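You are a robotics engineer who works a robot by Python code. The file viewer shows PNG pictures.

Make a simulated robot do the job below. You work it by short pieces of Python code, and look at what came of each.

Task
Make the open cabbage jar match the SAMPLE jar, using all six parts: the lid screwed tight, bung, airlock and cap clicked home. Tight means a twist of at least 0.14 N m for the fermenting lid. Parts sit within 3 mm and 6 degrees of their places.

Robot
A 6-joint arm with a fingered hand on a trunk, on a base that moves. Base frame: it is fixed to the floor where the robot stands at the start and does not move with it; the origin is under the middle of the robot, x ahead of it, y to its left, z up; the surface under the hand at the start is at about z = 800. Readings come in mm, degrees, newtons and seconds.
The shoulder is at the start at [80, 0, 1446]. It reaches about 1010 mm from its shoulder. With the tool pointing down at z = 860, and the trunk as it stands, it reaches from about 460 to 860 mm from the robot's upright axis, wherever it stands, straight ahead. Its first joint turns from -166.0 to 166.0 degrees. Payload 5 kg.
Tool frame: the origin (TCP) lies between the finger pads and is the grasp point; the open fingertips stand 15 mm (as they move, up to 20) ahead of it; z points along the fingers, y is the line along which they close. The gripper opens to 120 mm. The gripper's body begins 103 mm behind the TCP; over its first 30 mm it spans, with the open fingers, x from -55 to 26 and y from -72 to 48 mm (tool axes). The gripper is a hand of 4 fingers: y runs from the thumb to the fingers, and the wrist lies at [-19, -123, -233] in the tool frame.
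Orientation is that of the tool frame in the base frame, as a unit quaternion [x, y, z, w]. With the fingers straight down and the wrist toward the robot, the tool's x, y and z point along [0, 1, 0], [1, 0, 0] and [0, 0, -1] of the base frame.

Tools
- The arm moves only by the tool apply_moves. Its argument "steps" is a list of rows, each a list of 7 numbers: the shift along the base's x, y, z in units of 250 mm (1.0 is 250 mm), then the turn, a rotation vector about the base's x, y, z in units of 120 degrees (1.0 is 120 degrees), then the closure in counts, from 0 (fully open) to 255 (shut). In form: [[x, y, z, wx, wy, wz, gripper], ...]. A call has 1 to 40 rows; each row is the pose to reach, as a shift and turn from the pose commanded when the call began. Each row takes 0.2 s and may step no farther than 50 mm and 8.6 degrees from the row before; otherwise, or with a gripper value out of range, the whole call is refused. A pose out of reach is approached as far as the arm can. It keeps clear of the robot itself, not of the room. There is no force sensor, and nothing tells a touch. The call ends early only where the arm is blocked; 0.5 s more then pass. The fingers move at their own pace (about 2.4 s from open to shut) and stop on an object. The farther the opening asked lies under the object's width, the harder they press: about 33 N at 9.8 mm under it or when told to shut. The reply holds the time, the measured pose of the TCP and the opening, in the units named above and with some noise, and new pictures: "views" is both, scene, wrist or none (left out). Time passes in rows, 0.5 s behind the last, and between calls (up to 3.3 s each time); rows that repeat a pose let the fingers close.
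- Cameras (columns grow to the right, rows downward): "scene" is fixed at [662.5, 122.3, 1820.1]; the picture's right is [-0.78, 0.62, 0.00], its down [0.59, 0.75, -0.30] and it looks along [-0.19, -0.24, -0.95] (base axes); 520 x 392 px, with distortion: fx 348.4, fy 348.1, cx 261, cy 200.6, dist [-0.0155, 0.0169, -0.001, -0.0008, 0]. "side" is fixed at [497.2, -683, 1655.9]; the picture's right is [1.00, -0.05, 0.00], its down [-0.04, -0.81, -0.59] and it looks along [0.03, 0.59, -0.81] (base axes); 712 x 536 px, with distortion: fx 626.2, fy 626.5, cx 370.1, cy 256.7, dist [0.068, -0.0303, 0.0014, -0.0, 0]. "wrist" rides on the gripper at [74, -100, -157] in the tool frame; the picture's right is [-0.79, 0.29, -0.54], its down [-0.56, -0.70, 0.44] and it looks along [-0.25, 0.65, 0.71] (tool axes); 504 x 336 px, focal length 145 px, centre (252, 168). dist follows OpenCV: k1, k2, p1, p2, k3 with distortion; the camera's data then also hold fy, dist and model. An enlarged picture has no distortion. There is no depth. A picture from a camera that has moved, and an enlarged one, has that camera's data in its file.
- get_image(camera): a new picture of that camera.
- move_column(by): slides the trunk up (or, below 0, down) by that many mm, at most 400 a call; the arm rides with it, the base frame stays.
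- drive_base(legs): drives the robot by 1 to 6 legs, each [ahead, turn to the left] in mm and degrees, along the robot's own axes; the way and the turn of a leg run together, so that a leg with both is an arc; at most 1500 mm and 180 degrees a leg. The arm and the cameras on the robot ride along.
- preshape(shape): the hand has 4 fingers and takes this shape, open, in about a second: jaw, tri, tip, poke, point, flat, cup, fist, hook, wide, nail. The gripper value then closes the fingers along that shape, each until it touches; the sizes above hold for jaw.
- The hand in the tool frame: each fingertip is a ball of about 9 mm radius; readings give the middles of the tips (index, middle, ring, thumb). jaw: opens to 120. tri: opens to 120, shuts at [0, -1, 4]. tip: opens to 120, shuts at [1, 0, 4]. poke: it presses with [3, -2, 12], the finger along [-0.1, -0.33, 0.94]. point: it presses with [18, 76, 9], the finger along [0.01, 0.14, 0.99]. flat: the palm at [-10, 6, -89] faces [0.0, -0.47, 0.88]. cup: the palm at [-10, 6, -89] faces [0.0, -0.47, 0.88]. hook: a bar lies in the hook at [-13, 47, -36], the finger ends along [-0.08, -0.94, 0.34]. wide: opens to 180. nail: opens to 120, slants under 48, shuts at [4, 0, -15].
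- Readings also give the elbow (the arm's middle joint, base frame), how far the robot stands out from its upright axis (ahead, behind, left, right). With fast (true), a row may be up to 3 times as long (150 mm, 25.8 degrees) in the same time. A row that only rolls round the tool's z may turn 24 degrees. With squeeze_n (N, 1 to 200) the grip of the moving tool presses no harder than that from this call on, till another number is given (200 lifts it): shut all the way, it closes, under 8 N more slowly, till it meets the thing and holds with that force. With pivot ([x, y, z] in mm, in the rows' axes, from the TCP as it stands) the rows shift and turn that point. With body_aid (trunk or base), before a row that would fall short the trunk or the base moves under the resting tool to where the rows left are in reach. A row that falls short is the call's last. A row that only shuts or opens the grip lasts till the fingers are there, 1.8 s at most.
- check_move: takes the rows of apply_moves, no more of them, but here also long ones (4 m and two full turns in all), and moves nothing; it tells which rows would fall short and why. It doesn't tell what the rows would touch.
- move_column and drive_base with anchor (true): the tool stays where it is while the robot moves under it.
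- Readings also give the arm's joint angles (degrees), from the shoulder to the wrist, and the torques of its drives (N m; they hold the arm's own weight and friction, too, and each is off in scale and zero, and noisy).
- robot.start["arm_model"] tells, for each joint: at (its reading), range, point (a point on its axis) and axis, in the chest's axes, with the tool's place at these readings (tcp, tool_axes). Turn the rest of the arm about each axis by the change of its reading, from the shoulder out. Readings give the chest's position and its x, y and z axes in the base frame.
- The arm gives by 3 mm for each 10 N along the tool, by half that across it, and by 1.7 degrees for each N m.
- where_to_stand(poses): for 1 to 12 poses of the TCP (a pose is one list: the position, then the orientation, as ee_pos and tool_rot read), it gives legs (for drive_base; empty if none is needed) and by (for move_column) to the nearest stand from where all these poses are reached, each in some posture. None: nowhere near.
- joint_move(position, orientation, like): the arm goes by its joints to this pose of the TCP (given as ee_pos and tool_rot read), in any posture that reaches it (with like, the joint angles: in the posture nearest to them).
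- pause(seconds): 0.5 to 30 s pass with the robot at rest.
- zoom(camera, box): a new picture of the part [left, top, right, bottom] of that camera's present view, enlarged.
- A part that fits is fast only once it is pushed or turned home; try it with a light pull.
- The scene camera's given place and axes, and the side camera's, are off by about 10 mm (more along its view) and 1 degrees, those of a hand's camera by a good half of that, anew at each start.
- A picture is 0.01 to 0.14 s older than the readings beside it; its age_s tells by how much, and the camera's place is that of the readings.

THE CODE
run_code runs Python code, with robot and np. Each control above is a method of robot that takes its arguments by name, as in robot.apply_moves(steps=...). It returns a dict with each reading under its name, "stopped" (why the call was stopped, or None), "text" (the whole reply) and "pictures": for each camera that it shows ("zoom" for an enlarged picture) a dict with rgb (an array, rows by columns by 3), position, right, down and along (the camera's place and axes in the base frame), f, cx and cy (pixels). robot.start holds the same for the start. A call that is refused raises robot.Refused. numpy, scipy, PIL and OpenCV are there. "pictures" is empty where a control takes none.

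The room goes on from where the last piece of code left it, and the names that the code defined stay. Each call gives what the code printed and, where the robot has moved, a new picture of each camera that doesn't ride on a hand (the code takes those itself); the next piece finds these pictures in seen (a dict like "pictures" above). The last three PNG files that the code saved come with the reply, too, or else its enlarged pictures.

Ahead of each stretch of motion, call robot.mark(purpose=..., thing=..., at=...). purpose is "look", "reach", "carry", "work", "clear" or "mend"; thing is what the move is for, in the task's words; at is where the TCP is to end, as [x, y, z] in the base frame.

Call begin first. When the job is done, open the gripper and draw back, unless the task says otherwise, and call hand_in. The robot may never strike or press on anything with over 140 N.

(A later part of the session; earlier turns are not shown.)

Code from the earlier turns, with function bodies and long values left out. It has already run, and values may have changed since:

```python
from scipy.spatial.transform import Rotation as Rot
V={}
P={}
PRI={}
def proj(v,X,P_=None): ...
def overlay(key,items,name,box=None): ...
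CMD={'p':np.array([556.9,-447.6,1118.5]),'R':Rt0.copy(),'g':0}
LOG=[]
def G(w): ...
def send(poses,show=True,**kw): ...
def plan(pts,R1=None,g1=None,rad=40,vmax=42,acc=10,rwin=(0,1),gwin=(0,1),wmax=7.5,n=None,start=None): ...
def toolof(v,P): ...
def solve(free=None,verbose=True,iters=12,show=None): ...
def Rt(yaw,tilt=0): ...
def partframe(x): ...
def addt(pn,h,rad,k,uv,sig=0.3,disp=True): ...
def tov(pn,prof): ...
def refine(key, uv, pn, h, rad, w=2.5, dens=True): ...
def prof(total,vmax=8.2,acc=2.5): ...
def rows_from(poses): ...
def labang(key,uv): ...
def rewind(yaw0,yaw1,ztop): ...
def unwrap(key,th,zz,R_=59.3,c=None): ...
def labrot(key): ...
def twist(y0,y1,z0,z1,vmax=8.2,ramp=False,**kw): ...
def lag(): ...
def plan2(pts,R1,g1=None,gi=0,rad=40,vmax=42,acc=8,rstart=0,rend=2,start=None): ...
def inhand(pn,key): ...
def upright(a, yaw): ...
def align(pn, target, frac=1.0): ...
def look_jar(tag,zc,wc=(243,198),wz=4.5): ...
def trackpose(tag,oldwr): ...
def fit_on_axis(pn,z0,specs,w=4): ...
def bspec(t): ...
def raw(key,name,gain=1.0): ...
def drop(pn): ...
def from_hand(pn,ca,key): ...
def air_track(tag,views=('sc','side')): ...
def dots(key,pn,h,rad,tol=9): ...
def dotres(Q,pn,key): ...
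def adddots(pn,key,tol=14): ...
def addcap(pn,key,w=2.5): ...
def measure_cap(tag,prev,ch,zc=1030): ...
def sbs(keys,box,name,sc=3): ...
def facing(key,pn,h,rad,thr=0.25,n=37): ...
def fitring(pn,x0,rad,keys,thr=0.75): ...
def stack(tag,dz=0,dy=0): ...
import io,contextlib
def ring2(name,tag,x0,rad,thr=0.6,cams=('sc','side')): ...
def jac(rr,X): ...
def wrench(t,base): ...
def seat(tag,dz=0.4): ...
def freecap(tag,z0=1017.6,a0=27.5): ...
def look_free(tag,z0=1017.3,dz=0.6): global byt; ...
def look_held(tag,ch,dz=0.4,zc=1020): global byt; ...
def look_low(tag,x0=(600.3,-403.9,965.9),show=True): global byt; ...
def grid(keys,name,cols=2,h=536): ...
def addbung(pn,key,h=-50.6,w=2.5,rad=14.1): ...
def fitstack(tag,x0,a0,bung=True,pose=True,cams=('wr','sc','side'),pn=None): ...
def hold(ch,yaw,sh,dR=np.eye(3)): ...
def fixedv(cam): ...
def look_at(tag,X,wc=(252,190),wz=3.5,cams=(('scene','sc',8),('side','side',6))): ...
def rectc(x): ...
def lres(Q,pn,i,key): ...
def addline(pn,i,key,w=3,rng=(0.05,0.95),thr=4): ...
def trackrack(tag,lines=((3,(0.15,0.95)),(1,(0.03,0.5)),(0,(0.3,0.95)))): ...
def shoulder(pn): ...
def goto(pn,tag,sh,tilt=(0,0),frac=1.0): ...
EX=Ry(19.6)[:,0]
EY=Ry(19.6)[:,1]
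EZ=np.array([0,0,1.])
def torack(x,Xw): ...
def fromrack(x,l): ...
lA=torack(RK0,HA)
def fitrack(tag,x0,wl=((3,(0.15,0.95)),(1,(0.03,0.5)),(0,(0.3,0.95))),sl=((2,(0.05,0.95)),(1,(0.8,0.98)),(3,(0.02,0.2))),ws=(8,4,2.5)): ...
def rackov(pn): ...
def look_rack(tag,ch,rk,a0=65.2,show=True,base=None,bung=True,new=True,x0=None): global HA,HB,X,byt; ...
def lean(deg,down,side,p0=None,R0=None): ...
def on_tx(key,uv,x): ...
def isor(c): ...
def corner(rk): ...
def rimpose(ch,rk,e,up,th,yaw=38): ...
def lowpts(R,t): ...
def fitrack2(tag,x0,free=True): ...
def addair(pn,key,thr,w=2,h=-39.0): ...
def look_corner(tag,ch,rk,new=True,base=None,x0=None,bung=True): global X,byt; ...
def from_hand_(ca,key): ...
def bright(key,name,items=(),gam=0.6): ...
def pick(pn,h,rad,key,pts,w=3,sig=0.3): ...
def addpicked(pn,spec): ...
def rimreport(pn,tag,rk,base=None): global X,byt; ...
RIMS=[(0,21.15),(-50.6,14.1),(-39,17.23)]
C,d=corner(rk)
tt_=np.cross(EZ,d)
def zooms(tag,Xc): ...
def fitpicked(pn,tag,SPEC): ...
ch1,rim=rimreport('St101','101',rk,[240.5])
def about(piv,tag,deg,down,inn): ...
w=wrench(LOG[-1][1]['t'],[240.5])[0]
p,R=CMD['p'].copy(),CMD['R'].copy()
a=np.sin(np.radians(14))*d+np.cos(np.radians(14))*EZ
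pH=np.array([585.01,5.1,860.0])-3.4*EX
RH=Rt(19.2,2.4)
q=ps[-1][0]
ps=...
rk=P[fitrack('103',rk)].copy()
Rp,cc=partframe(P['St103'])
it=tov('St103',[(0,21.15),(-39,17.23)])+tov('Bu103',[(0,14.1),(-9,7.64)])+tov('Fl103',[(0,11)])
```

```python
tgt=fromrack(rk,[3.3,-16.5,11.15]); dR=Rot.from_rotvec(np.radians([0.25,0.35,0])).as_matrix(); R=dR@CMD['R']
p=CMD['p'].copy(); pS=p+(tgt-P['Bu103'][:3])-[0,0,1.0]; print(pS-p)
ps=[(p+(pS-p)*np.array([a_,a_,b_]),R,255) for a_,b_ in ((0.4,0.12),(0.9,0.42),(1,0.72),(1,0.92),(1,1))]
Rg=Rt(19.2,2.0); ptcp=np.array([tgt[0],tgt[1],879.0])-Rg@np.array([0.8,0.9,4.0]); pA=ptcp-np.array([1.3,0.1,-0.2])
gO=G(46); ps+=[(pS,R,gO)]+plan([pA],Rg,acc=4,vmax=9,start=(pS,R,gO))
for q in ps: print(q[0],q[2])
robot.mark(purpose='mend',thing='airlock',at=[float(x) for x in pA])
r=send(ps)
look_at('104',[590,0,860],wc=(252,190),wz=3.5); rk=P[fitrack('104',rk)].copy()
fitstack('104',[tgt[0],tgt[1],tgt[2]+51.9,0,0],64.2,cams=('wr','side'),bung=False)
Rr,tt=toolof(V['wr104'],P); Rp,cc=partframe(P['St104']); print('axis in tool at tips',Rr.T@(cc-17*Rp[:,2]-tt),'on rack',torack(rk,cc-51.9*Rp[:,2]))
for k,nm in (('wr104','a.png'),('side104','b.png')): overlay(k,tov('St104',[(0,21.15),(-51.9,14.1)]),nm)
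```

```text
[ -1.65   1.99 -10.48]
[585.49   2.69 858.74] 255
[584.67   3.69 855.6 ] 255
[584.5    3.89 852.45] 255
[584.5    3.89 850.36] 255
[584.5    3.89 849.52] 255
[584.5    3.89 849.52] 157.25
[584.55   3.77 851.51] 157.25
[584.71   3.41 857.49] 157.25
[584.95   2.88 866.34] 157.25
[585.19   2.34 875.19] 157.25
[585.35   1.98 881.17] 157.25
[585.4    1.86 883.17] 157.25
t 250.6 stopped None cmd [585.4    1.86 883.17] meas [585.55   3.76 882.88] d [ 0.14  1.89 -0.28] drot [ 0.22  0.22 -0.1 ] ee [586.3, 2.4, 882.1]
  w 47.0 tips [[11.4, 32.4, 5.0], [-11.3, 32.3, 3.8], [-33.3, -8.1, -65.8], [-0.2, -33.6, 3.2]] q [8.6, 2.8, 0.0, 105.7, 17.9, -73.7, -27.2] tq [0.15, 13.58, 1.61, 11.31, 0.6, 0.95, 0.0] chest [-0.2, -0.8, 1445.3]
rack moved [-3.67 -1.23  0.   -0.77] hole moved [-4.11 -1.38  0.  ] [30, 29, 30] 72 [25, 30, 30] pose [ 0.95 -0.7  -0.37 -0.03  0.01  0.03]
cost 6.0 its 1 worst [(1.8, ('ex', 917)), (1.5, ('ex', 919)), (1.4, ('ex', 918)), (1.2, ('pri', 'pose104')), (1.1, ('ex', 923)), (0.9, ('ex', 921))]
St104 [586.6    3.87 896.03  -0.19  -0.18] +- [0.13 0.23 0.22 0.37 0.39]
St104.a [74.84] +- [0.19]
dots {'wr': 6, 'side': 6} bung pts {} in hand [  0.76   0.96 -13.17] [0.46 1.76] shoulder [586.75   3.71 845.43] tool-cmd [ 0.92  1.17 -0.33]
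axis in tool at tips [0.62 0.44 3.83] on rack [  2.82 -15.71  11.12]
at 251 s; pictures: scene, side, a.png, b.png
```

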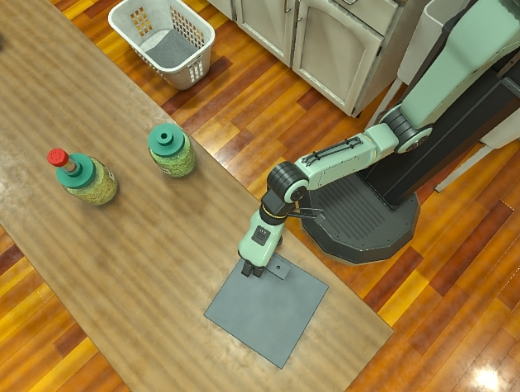

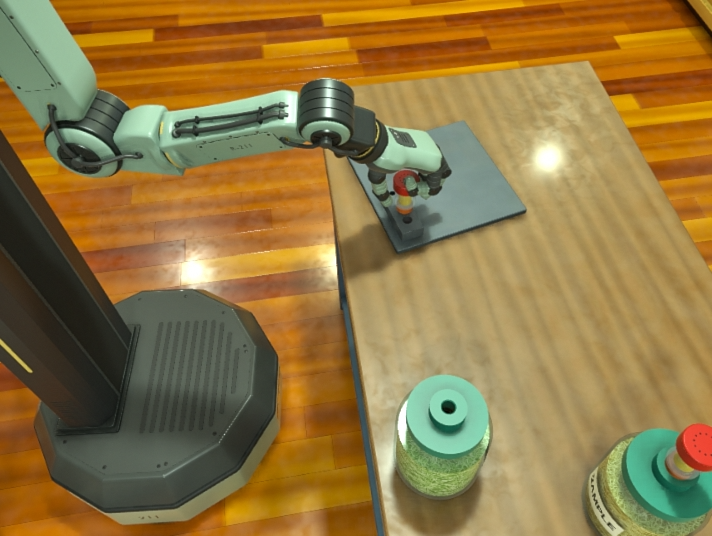

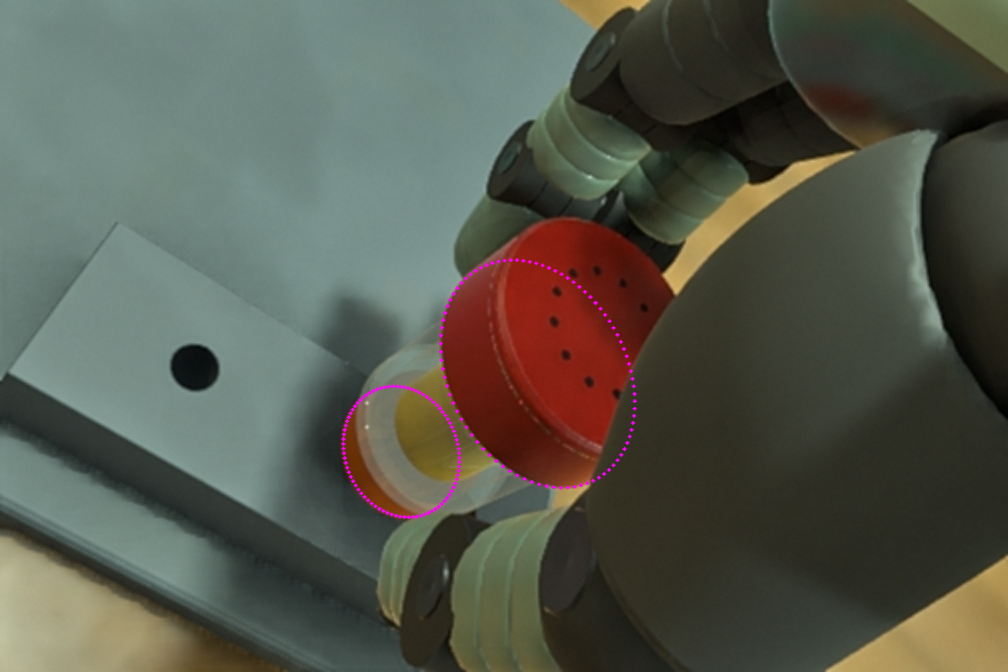

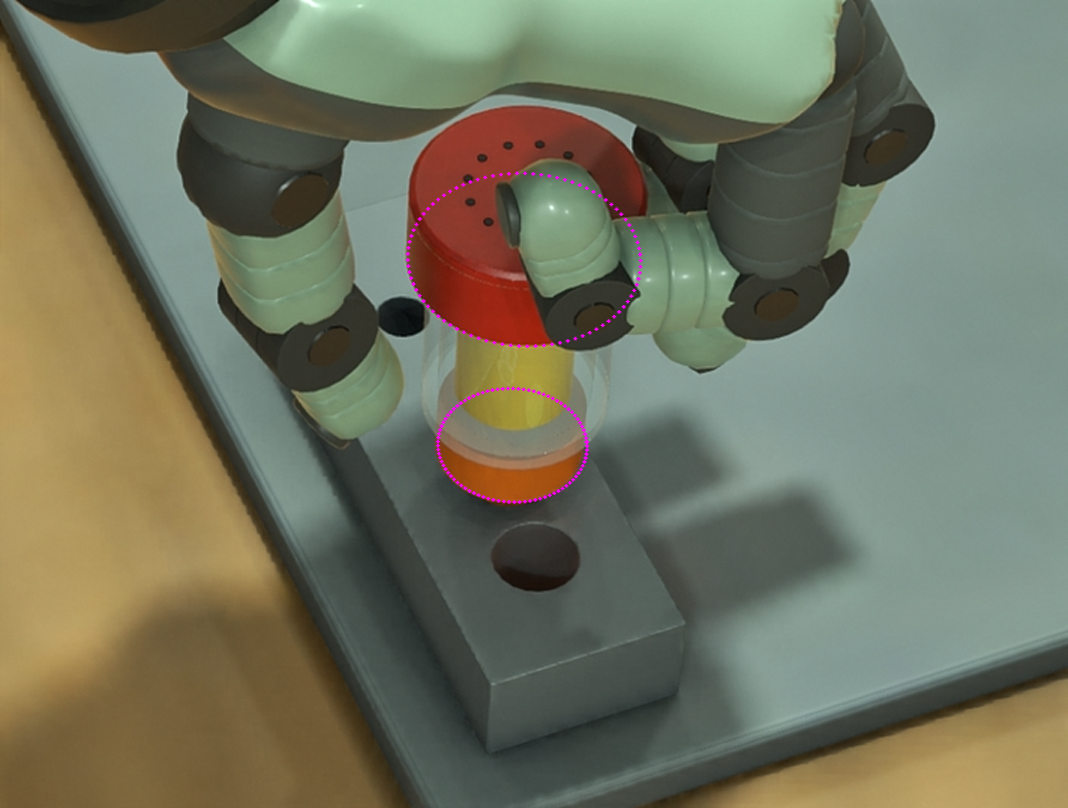

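```python
p,R=CMD['p'].copy(),CMD['R'].copy(); p=p-0.3*EY
ps=[(p,R,G(39)),(p+[0,0,0.4],R,255),(p+[0,0,0.8],R,255),(p+[0,0,1.2],R,255)]+[(p+[0,0,dz],R,255) for dz in (3,7,12,17,21,23)]
r=send(ps,squeeze_n=14)
look_at('105',[588,8,872],wc=(252,190),wz=3.5); rk=P[fitrack('105',rk)].copy()
fitstack('105',P['St104']+[0,0,23,0,0],74.8,cams=('wr','side'),bung=False)
zooms('105',[587,3,862])
for k,nm in (('wr105','a.png'),('side105','b.png')): overlay(k,tov('St105',[(0,21.15),(-39,17.23)]),nm)
bright('side105z','c.png')
```

```text
t 253.6 stopped None cmd [585.12   1.76 906.17] meas [585.71   1.64 906.7 ] d [ 0.59 -0.12  0.54] drot [ 0.21  0.26 -0.14] ee [586.6, 1.9, 907.1]
  w 28.1 tips [[10.3, 24.3, 4.2], [-11.6, 21.8, 3.8], [-32.5, -5.5, -77.1], [0.0, -23.9, 2.9]] q [8.8, 3.7, 0.0, 108.7, 17.7, -77.5, -26.2] tq [0.84, 14.32, 1.75, 11.35, 0.74, 1.04, 0.1] chest [-0.2, -0.8, 1445.3]
rack moved [-3.65 -1.18  0.   -0.78] hole moved [-4.1  -1.34  0.  ] [30, 29, 30] 72 [29, 30, 27] pose [ 1.24 -0.04 -0.33 -0.03 -0.    0.05]
cost 6.9 its 1 worst [(1.9, ('ex', 929)), (1.5, ('ex', 935)), (1.5, ('ex', 930)), (1.4, ('ex', 931)), (1.3, ('pri', 'pose105')), (0.9, ('ex', 933))]
St105 [586.4    3.35 919.28  -0.52  -1.72] +- [0.14 0.25 0.25 0.34 0.42]
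St105.a [72.63] +- [0.21]
dots {'wr': 7, 'side': 5} bung pts {} in hand [  1.83   0.62 -12.69] [1.28 0.42] shoulder [587.92   2.89 868.71] tool-cmd [ 1.66 -0.16  0.41]
at 254 s; pictures: scene, side, a.png, b.png, c.png
```

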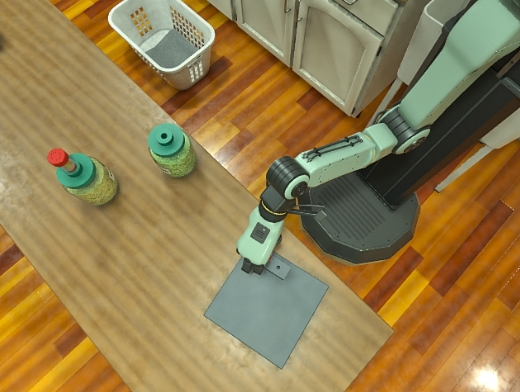

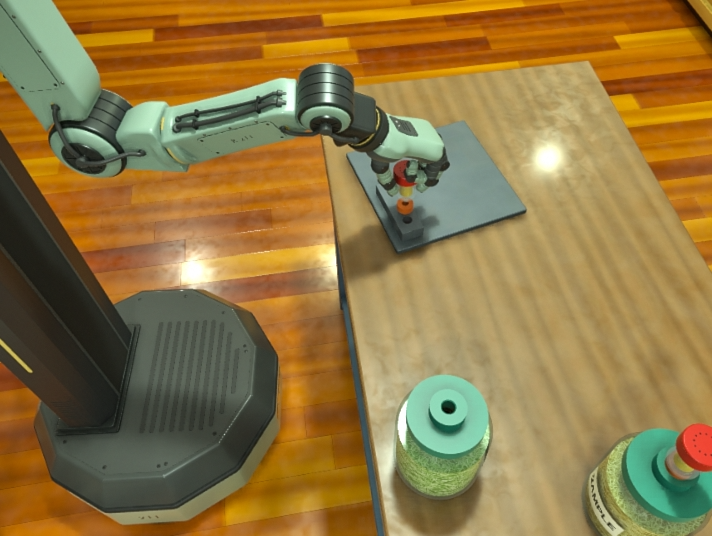

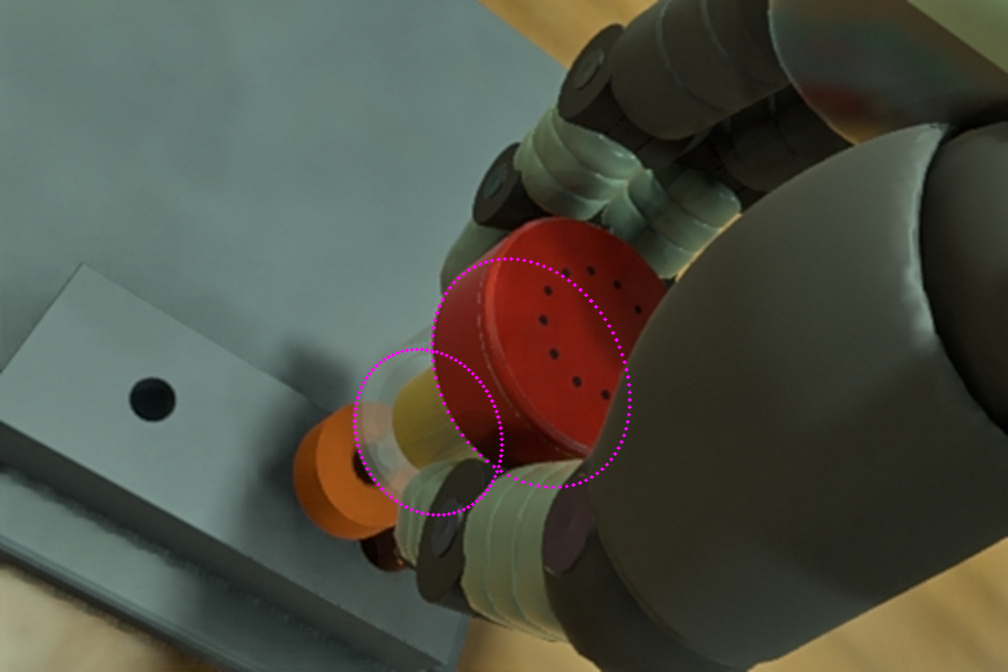

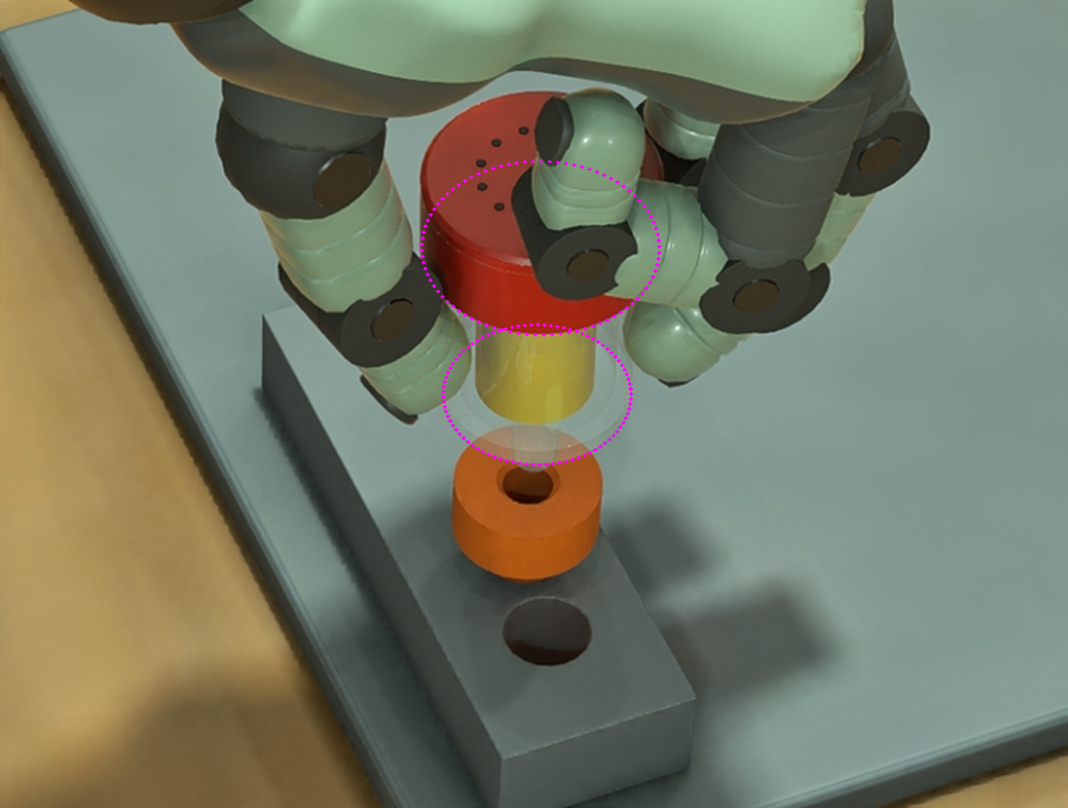

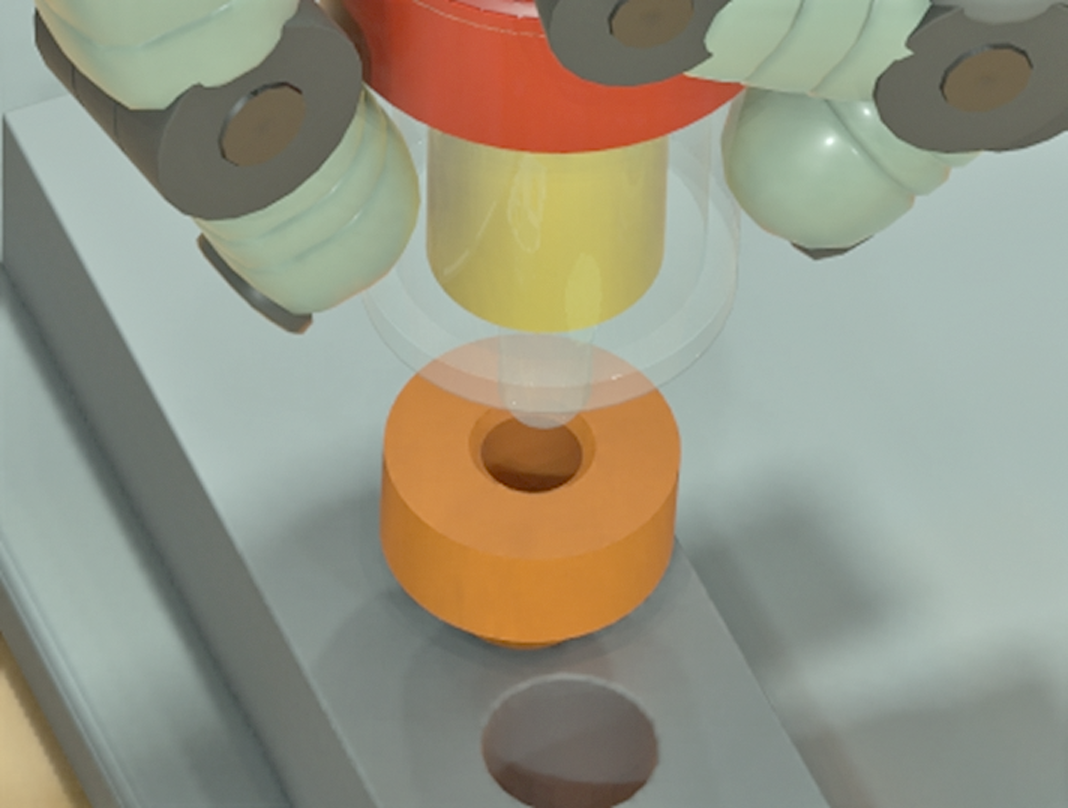

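```python
V['wr105z']['pose']='pose105'
print(addair('St105','side105z',0.6,3),addair('St105','wr105',0.6,2)); solve(free={'St105','St105.a','pose105'},show=['St105'])
P['Bu105']=np.array([586.7,3.6,855.7,0,0.]); PRI['Bu105']=(P['Bu105'].copy(),np.array([3,3,1,0.1,0.1]))
for w in (8,4):
    addt('Bu105',0,14.1,'side105z',refine('side105z',facing('side105z','Bu105',0,14.1,0.1,37),'Bu105',0,14.1,w=w),0.3,disp=False)
    addt('Bu105',-11.5,14.1,'side105z',refine('side105z',facing('side105z','Bu105',-11.5,14.1,0.3,37),'Bu105',-11.5,14.1,w=w),0.3,disp=False)
    addt('Bu105',-11.5,14.1,'wr105',refine('wr105',facing('wr105','Bu105',-11.5,14.1,0.3,37),'Bu105',-11.5,14.1,w=w/2),0.3,disp=False)
    solve(free={'Bu105'},verbose=w==4)
print('bung on rack',torack(rk,P['Bu105'][:3]))
bright('side105z','b.png',tov('St105',[(0,21.15),(-39,17.23),(-39-17,3.3),(-39-20,3.3)])+tov('Bu105',[(0,14.1),(0,5.85),(-1.5,4.75),(-11.5,14.1)]))
ch=inhand('St105','wr105'); print(ch,fromrack(rk,lA))
```

```text
41 34
cost 7.3 its 2 worst [(1.9, ('ex', 929)), (1.6, ('ex', 935)), (1.5, ('ex', 930)), (1.4, ('ex', 931)), (1.3, ('pri', 'pose105')), (0.9, ('ex', 936))]
St105 [586.33   3.4  919.25  -0.38  -1.53] +- [0.08 0.22 0.24 0.2  0.19]
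St105.a [72.64] +- [0.2]
cost 2.8 its 2 worst [(2.1, ('ex', 939)), (1.1, ('ex', 940)), (0.4, ('ex', 941)), (0.2, ('pri', 'Bu105'))]
cost 2.0 its 2 worst [(1.6, ('ex', 939)), (1.1, ('ex', 940)), (0.4, ('ex', 941)), (0.2, ('pri', 'Bu105'))]
Bu105 [587.07   3.15 855.71  -0.01  -0.  ] +- [0.13 0.17 0.23 0.1  0.1 ]
bung on rack [  2.92 -16.37  22.7 ]
(array([  1.9 ,   0.57, -12.68]), array([ 0.02,  0.01, -1.  ])) [569.33  46.11 833.1 ]
at 254 s; pictures: b.png
```

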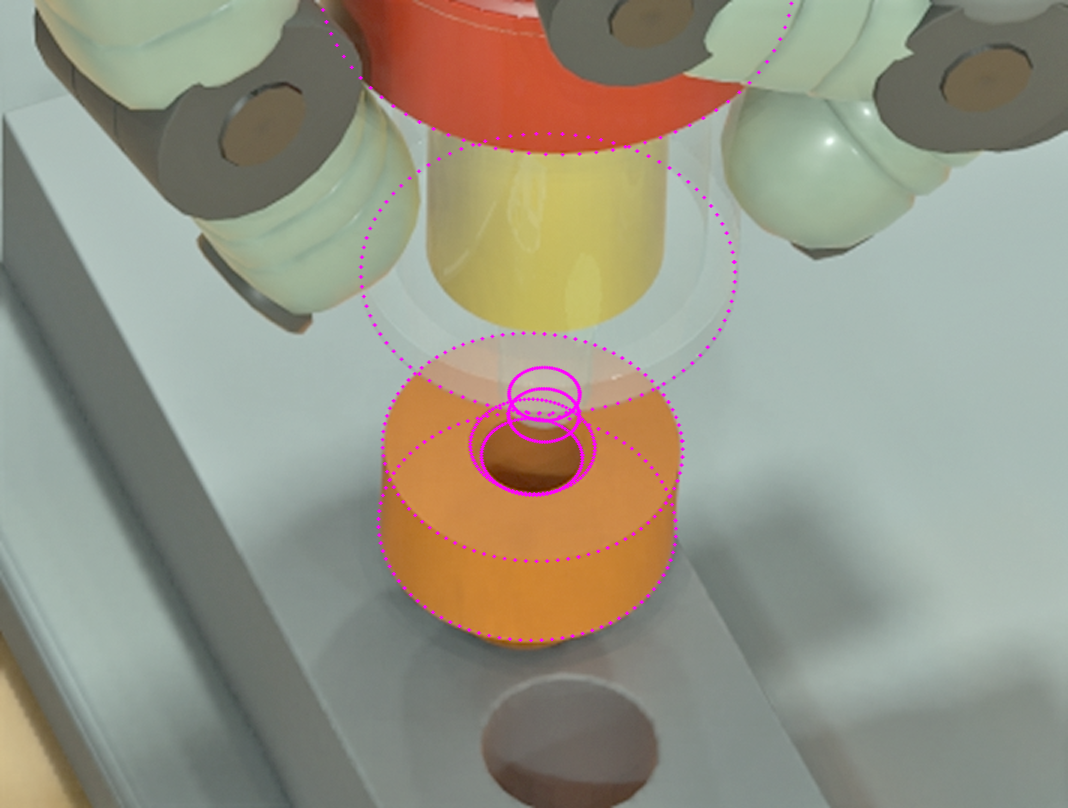

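```python
HA=fromrack(rk,lA)
def holdA(ch,yaw,bot):
    R=upright(ch[1],yaw); return np.array(bot)-R@(ch[0]-39*ch[1]),R
p1,R1=holdA(ch,19.0,HA+[0,0,20.0]); p1=p1-[1.3,0.5,-0.3]; p=CMD['p'].copy()
robot.mark(purpose='mend',thing='airlock',at=[float(x) for x in p1-[0,0,20]])
ps=plan([np.r_[p[:2]+0.55*(p1[:2]-p[:2]),p[2]],np.r_[p1[:2],p1[2]+10],p1],R1,rad=10,vmax=12,acc=4)
for q in ps: print(q[0])
r=send(ps)
look_at('106',[575,35,860],wc=(252,190),wz=3.5); zooms('106',HA+[0,0,15])
P['St106']=from_hand_(ch,'wr106')
for k,nm in (('wr106','a.png'),('side106z','b.png')): bright(k,nm,tov('St106',[(0,21.15),(-39,17.23),(-57,3.3)])+rackov('Rk105'))
```

```text
[584.39   3.59 906.17]
[582.18   9.06 906.17]
[578.51  18.18 906.05]
[574.3   28.62 902.51]
[570.77  37.39 895.31]
[568.66  42.64 887.39]
[568.18  43.82 881.65]
[568.15  43.9  879.69]
t 255.5 stopped None cmd [568.15  43.9  879.69] meas [568.    44.1  880.02] d [-0.15  0.2   0.34] drot [ 0.12  0.05 -0.11] ee [567.7, 43.7, 879.9]
  w 28.1 tips [[10.3, 24.3, 4.2], [-11.6, 21.8, 3.8], [-32.5, -5.5, -77.1], [0.4, -22.6, 2.8]] q [3.0, 0.7, 0.0, 107.9, 14.6, -74.0, -21.1] tq [-0.11, 12.37, 1.78, 11.3, 0.63, 1.2, 0.02] chest [-0.2, -0.9, 1445.3]
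at 256 s; pictures: scene, side, a.png, b.png
```

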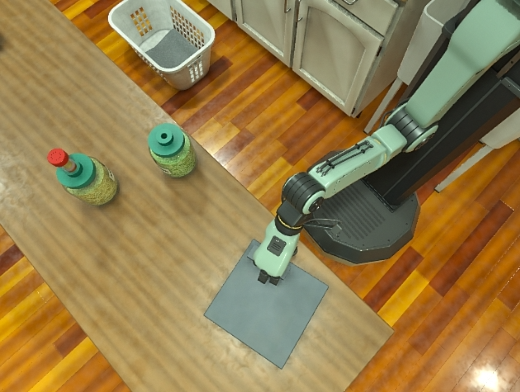

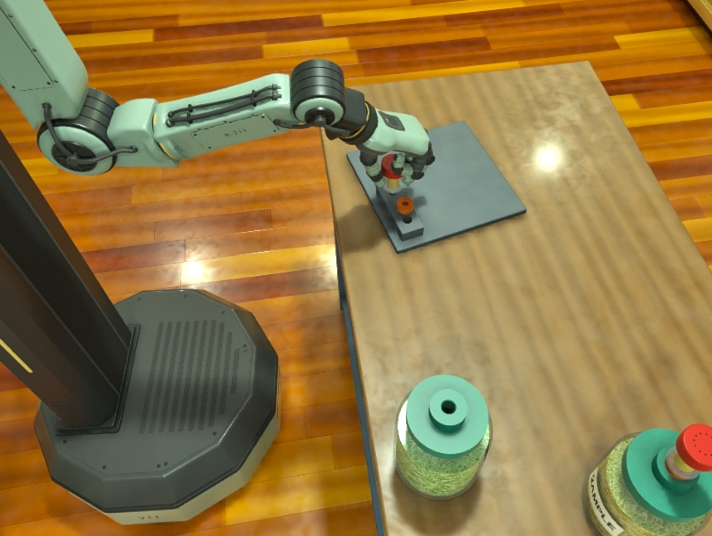

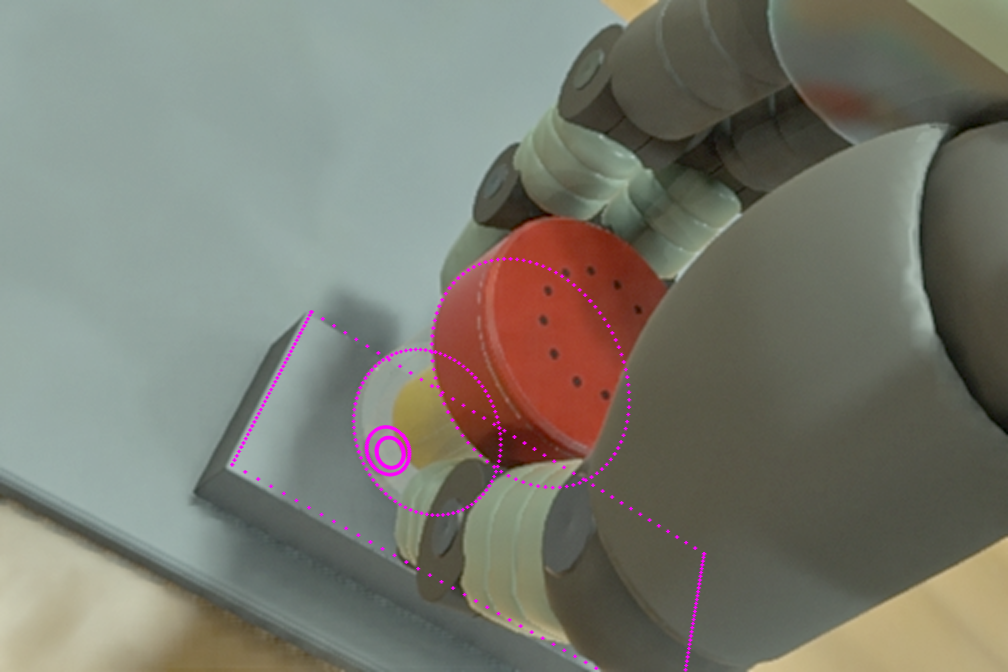

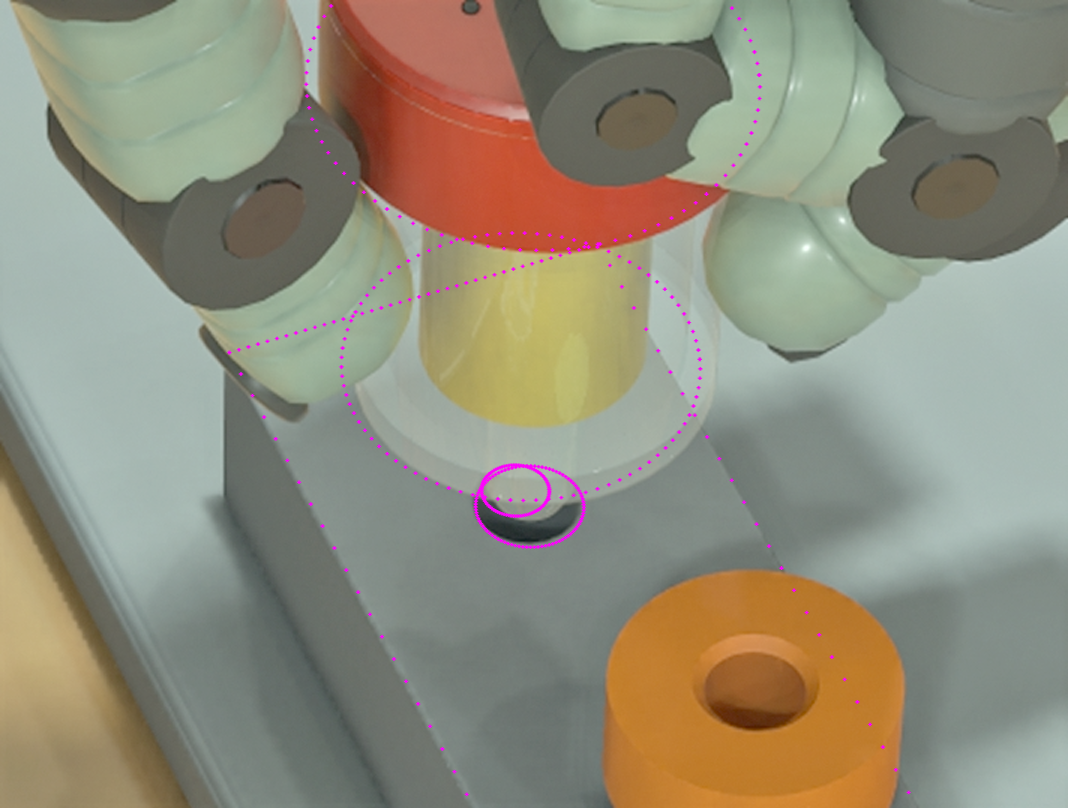

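```python
def trackedges(tag,rkn,lines):
    for w in (6,4,2.5):
        n=[addline(rkn,i,'wr'+tag,w,rng) for i,rng in lines]
        with contextlib.redirect_stdout(io.StringIO()): solve(free={'pose'+tag},verbose=False)
    print(n,P['pose'+tag])
trackedges('106','Rk105',((0,(0.05,0.95)),(3,(0.72,0.98)),(1,(0.02,0.12))))
fitstack('106',from_hand_(ch,'wr106'),72.6,cams=('wr','side'),bung=False)
print(addair('St106','side106z',0.5,3),addair('St106','wr106',0.6,2)); solve(free={'St106','St106.a','pose106'},show=['St106'])
Rp,cc=partframe(P['St106']); tip=cc-57*Rp[:,2]; print('tip minus hole',tip-HA)
bright('side106z','b.png',tov('St106',[(0,21.15),(-39,17.23),(-57,3.3)])+rackov('Rk105'))
```

```text
[30, 30, 24] [ 2.05 -0.54 -1.38 -0.05  0.02  0.03]
cost 10.8 its 1 worst [(2.4, ('ex', 944)), (2.2, ('ex', 943)), (1.9, ('pri', 'pose106')), (1.8, ('ex', 947)), (1.4, ('ex', 945)), (1.0, ('ex', 948))]
St106 [569.23  45.38 892.61  -0.1   -0.08] +- [0.14 0.19 0.18 0.35 0.42]
St106.a [72.5] +- [0.21]
dots {'wr': 7, 'side': 5} bung pts {} in hand [  2.     0.39 -12.97] [1.24 0.46] shoulder [569.3   45.29 842.01] tool-cmd [ 1.4  -0.26 -0.08]
48 36
cost 11.2 its 2 worst [(2.4, ('ex', 944)), (2.3, ('ex', 943)), (1.9, ('pri', 'pose106')), (1.8, ('ex', 947)), (1.4, ('ex', 945)), (1.1, ('ex', 948))]
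St106 [569.22  45.39 892.6   -0.07  -0.03] +- [0.07 0.16 0.17 0.21 0.19]
St106.a [72.5] +- [0.21]
tip minus hole [-0.08 -0.79  2.5 ]
at 256 s; pictures: b.png
```

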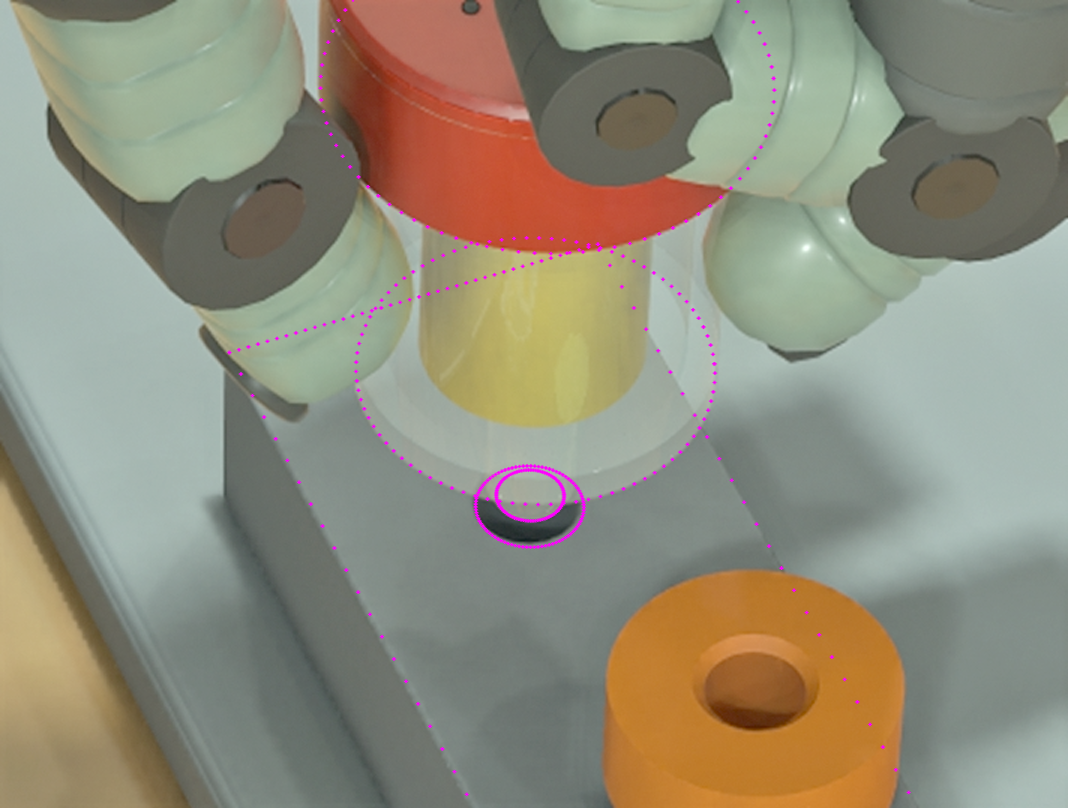

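```python
p,R=CMD['p'].copy(),CMD['R'].copy(); pP=p+[0.1,1.0,-20.3]
ps=[(p+[0.1,0.8,-0.7],R,255)]+plan([pP],acc=3,vmax=7,start=(p+[0.1,1.0,-0.7],R,255))
r=send(ps)
look_at('107',[575,35,860],wc=(252,190),wz=3.5); trackedges('107','Rk105',((0,(0.05,0.95)),(3,(0.72,0.98)),(1,(0.02,0.12))))
fitstack('107',from_hand_(ch,'wr107'),72.6,cams=('wr','side'),bung=False)
Rp,cc=partframe(P['St107']); print('bottom minus hole',cc-39*Rp[:,2]-HA)
```

```text
t 257.2 stopped None cmd [568.25  44.9  859.39] meas [567.9   44.98 860.19] d [-0.35  0.09  0.81] drot [ 0.09 -0.02 -0.13] ee [568.9, 44.9, 859.2]
  w 28.1 tips [[10.3, 24.3, 4.2], [-11.6, 21.8, 3.8], [-32.5, -5.5, -77.1], [0.5, -23.5, 3.0]] q [2.8, 0.1, 0.0, 105.2, 14.8, -70.6, -21.9] tq [0.25, 11.42, 1.7, 10.76, 0.68, 1.08, -0.05] chest [-0.2, -0.8, 1445.3]
[30, 27, 27] [ 1.49 -0.03 -1.15 -0.04  0.03  0.02]
cost 7.1 its 1 worst [(1.9, ('ex', 953)), (1.9, ('ex', 952)), (1.6, ('pri', 'pose107')), (1.4, ('ex', 956)), (1.3, ('ex', 954)), (0.8, ('ex', 957))]
St107 [568.92  46.68 872.83  -0.06  -0.3 ] +- [0.17 0.17 0.16 0.36 0.52]
St107.a [72.61] +- [0.23]
dots {'wr': 6, 'side': 5} bung pts {} in hand [  1.84   0.56 -13.01] [1.24 0.25] shoulder [569.18  46.63 822.23] tool-cmd [0.76 0.14 0.4 ]
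bottom minus hole [-0.21  0.53  0.73]
at 257 s; pictures: scene, side, 1080_zoom.png, 1082_zoom.png, 1084_zoom.png
```

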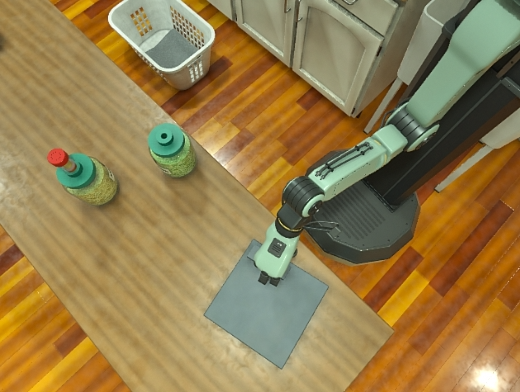

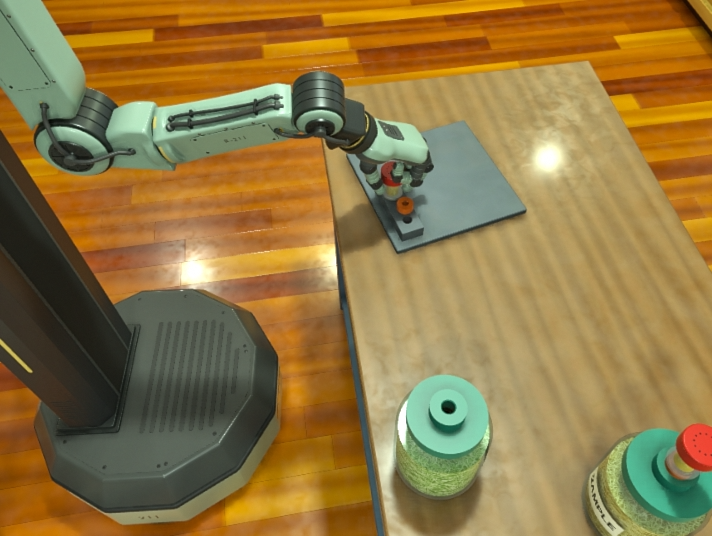

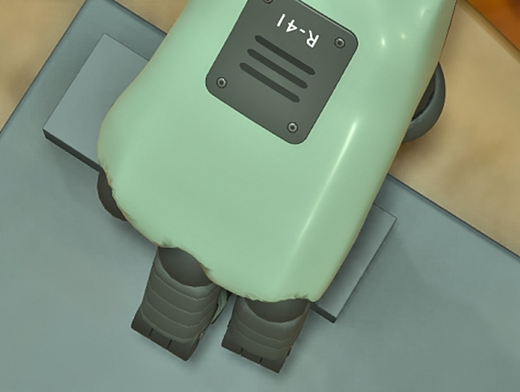

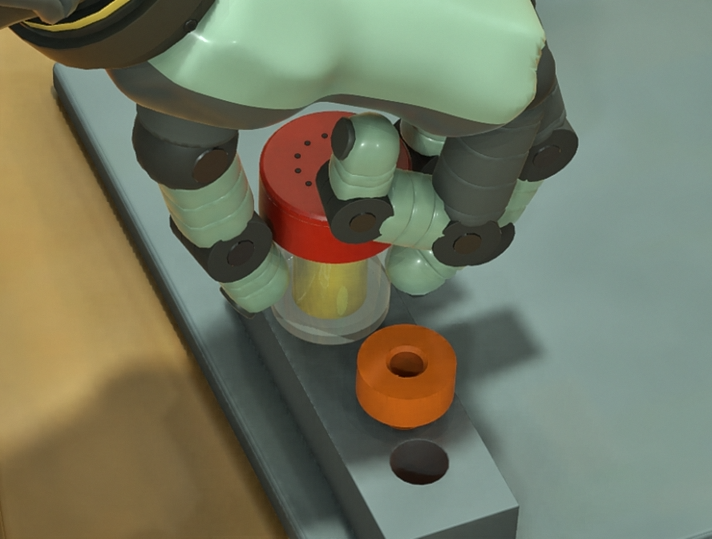

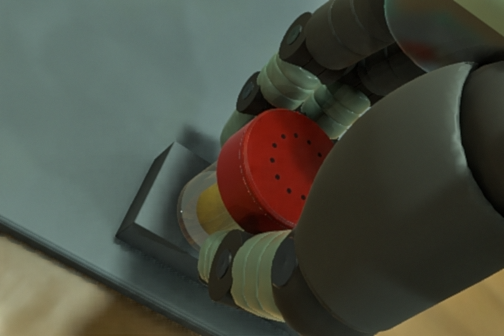

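```python
p,R=CMD['p'].copy(),CMD['R'].copy(); Rg=Rt(19.0,1.0)
ptcp=np.array([587.07,3.15,852.9])-Rg@np.array([0.8,0.9,4.0]); p1=ptcp-np.array([1.2,0.6,-0.1]); gO=G(54)
robot.mark(purpose='mend',thing='bung',at=[float(x) for x in p1])
ps=[(p-[0,0,0.5],R,255),(p-[0,0,0.5],R,gO)]+plan([p1],Rg,acc=4,vmax=13,start=(p-[0,0,0.5],R,gO))
for q in ps: print(q[0],q[2])
r=send(ps)
look_at('108',[584,15,860],wc=(240,190),wz=3.2)
trackedges('108','Rk105',((3,(0.3,0.95)),(0,(0.5,0.95))))
P['Bu108']=P['Bu105'].copy(); PRI['Bu108']=(P['Bu108'].copy(),np.array([2,2,0.3,0.1,0.1]))
for w in (5,2.5):
    for k in ('side108','wr108'):
        for h,thr in ((0,0.2),(-11.5,0.4)):
            uv=refine(k,facing(k,'Bu108',h,14.1,thr,37),'Bu108',h,14.1,w=w)
            if len(uv)>=3: addt('Bu108',h,14.1,k,uv,0.3,disp=False)
    solve(free={'Bu108','pose108'},verbose=w<3)
Rr,tt=toolof(V['wr108'],P); print('bung top in tool',Rr.T@(P['Bu108'][:3]-tt),'tool-cmd',tt-CMD['p'])
for k,nm in (('wr108','a.png'),('side108','b.png')): overlay(k,tov('Bu108',[(0,14.1),(-11.5,14.1)]),nm)
```

```text
[568.25  44.9  858.89] 255
[568.25  44.9  858.89] 140.25
[568.94  43.12 858.81] 140.25
[571.02  37.79 858.57] 140.25
[574.5   28.91 858.19] 140.25
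[578.97  17.47 857.68] 140.25
[582.44   8.58 857.3 ] 140.25
[584.52   3.25 857.06] 140.25
[585.21   1.48 856.98] 140.25
t 260.5 stopped None cmd [585.21   1.48 856.98] meas [586.86   0.99 857.6 ] d [ 1.65 -0.49  0.62] drot [ 0.05  0.3  -0.06] ee [585.8, 2.2, 857.5]
  w 54.3 tips [[11.1, 36.1, 4.8], [-10.4, 36.5, 3.7], [-33.3, -8.6, -64.8], [0.0, -37.4, 3.9]] q [8.4, 2.7, 0.0, 101.8, 17.4, -70.9, -27.9] tq [0.29, 13.12, 2.05, 12.01, 0.69, 1.01, -0.07] chest [-0.1, -0.9, 1445.3]
[24, 30] [-0.66  1.35 -0.04  0.    0.    0.02]
cost 12.6 its 2 worst [(3.3, ('ex', 962)), (3.0, ('ex', 960)), (1.5, ('pri', 'pose108')), (1.2, ('ex', 961)), (1.1, ('ex', 958)), (0.8, ('ex', 963))]
cost 5.9 its 2 worst [(1.8, ('ex', 962)), (1.5, ('pri', 'pose108')), (1.5, ('ex', 961)), (1.4, ('ex', 960)), (1.1, ('ex', 958)), (0.7, ('ex', 963))]
pose108 [-0.61  1.37 -0.22  0.01 -0.01  0.01] +- [0.3  0.14 0.66 0.12 0.12 0.11]
Bu108 [587.12   3.15 855.7   -0.02   0.01] +- [0.14 0.21 0.24 0.1  0.1 ]
bung top in tool [0.47 1.06 1.7 ] tool-cmd [1.04 0.87 0.4 ]
at 260 s; pictures: scene, side, a.png, b.png
```

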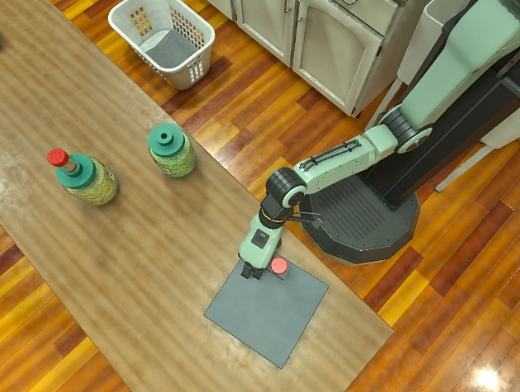

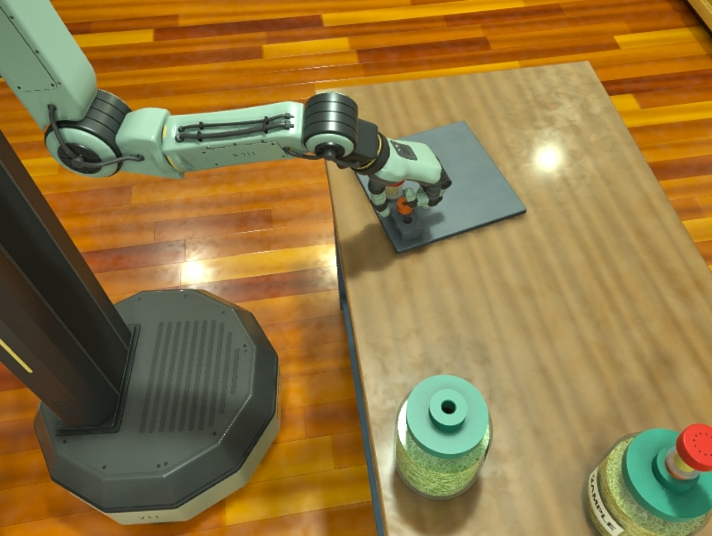

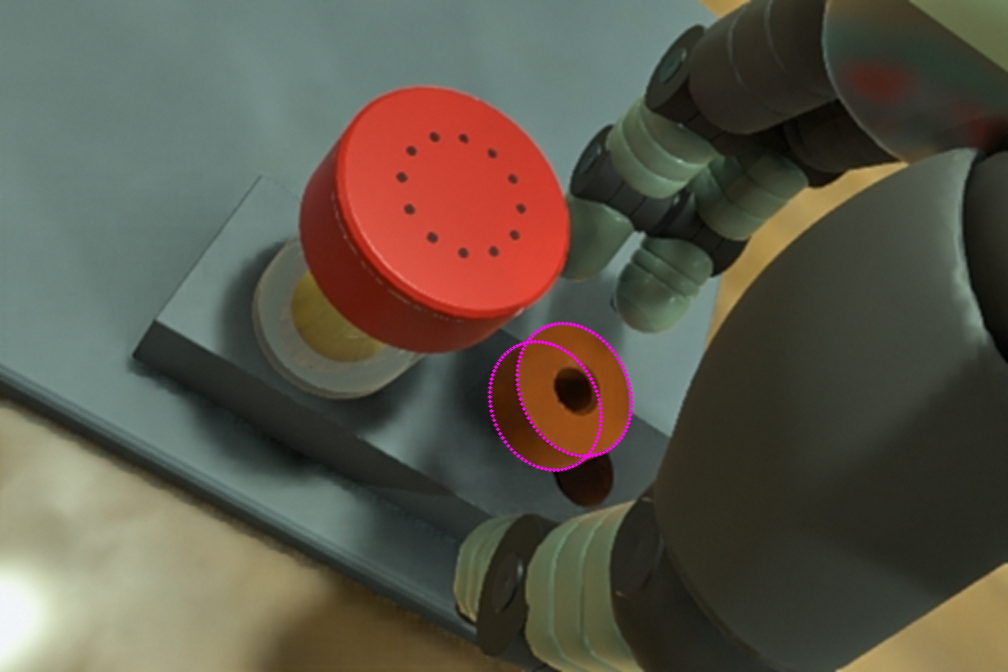

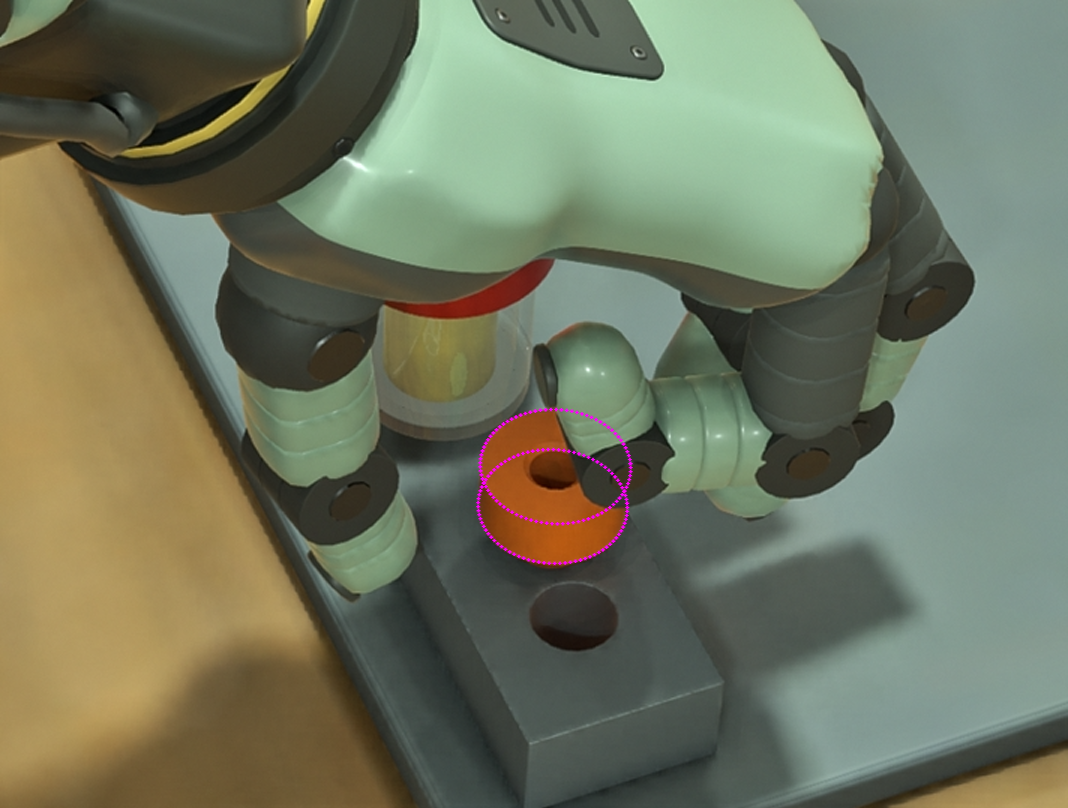

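```python
p,R=CMD['p']-[0,0,0.8],CMD['R'].copy()
ps=[(p,R,G(34)),(p,R,255),(p,R,255),(p,R,255)]+[(p+[0.2*k,-0.6*k,dz],R,255) for k,dz in ((0,2),(0.5,7),(2,13),(4,17))]
r=send(ps,squeeze_n=10)
look_at('109',[587,3,868],wc=(240,190),wz=3.2)
trackedges('109','Rk105',((3,(0.3,0.95)),(0,(0.5,0.95))))
def fitbung(tag,x0,cams=('side','wr'),ws=(6,3.5,2.5),ch_=True):
    pn='Bu'+tag; P[pn]=np.array(x0,float); PRI[pn]=(P[pn].copy(),np.array([3,3,3,6,6.])); drop(pn)
    for w in ws:
        for c in cams:
            k=c+tag; im=np.asarray(V[k]['rgb']).astype(float)
            addbung(pn,k,h=-11.5,w=w)
            # top rim: near side (top against wall) and far side (against the background)
            C=facing(k,pn,0,14.1,-1.1,49); ctr=proj(V[k],P[pn][:3])[0]; keep=[]
            for q in C:
                u=(ctr-q)/np.linalg.norm(ctr-q); a=(q+(w+1)*u).round().astype(int); b=(q-(w+1)*u).round().astype(int)
                ca,cb=im[a[1],a[0]],im[b[1],b[0]]
                if isor(ca) and (isor(cb) or cb[1]<cb[2]*1.25 and cb[0]<cb[1]*0.8): keep.append(q)
            uv=refine(k,np.array(keep),pn,0,14.1,w=w) if keep else []
            if len(uv)>=3: addt(pn,0,14.1,k,uv,0.3,disp=False)
            if ch_ and c!='side':
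                uv=refine(k,facing(k,pn,0,5.85,-1.1,13),pn,0,5.85,w=min(w,2.5)) if w<3 else []
                if len(uv)>=3: addt(pn,0,5.85,k,uv,0.6,disp=False)
        with contextlib.redirect_stdout(io.StringIO()): solve(free={pn,'pose'+tag},verbose=False)
    solve(free={pn,'pose'+tag},show=[pn]); c=inhand(pn,'wr'+tag); print('in hand',c[0],np.degrees(np.arcsin(c[1][:2])),'tool-cmd',toolof(V['wr'+tag],P)[1]-CMD['p']); return c
cb=fitbung('109',from_hand_((np.array([0.6,1.0,1.2]),np.array([0,0.02,-1.])),'wr109'))
for k,nm in (('wr109','a.png'),('side109','b.png')): overlay(k,tov('Bu109',[(0,14.1),(-11.5,14.1),(0,5.85)]),nm)
```

```text
t 263.7 stopped None cmd [586.01  -0.92 873.18] meas [585.58  -0.69 874.03] d [-0.44  0.23  0.85] drot [ 0.1   0.32 -0.11] ee [585.5, -1.8, 873.1]
  w 19.3 tips [[11.5, 18.0, 5.2], [-10.9, 16.9, 4.6], [-33.0, -6.6, -76.7], [-0.3, -20.1, 3.0]] q [8.8, 3.2, 0.0, 103.9, 17.3, -73.5, -27.5] tq [0.37, 14.27, 1.77, 11.38, 0.69, 0.99, -0.03] chest [-0.3, -0.9, 1445.3]
[30, 30] [ 1.25 -0.3   0.4  -0.   -0.01 -0.  ]
code173:6: RuntimeWarning: invalid value encountered in arccos
  R,t=toolof(V[key],P); c=R@ca[0]+t; a=R@ca[1]; v=np.cross([0,0,1.],a); v=v/np.linalg.norm(v)*np.degrees(np.arccos(a[2])); return np.array([*c,v[0],v[1]])
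cost nan its 12 worst [(nan, ('pri', 'pose109')), (nan, ('pri', 'Bu109')), (nan, ('ex', 964)), (nan, ('ex', 965))]
Bu109 [nan nan nan nan nan] +- [nan nan nan nan nan]
in hand [nan nan nan] [nan nan] tool-cmd [nan nan nan]
at 264 s; pictures: scene, side, a.png, b.png
```

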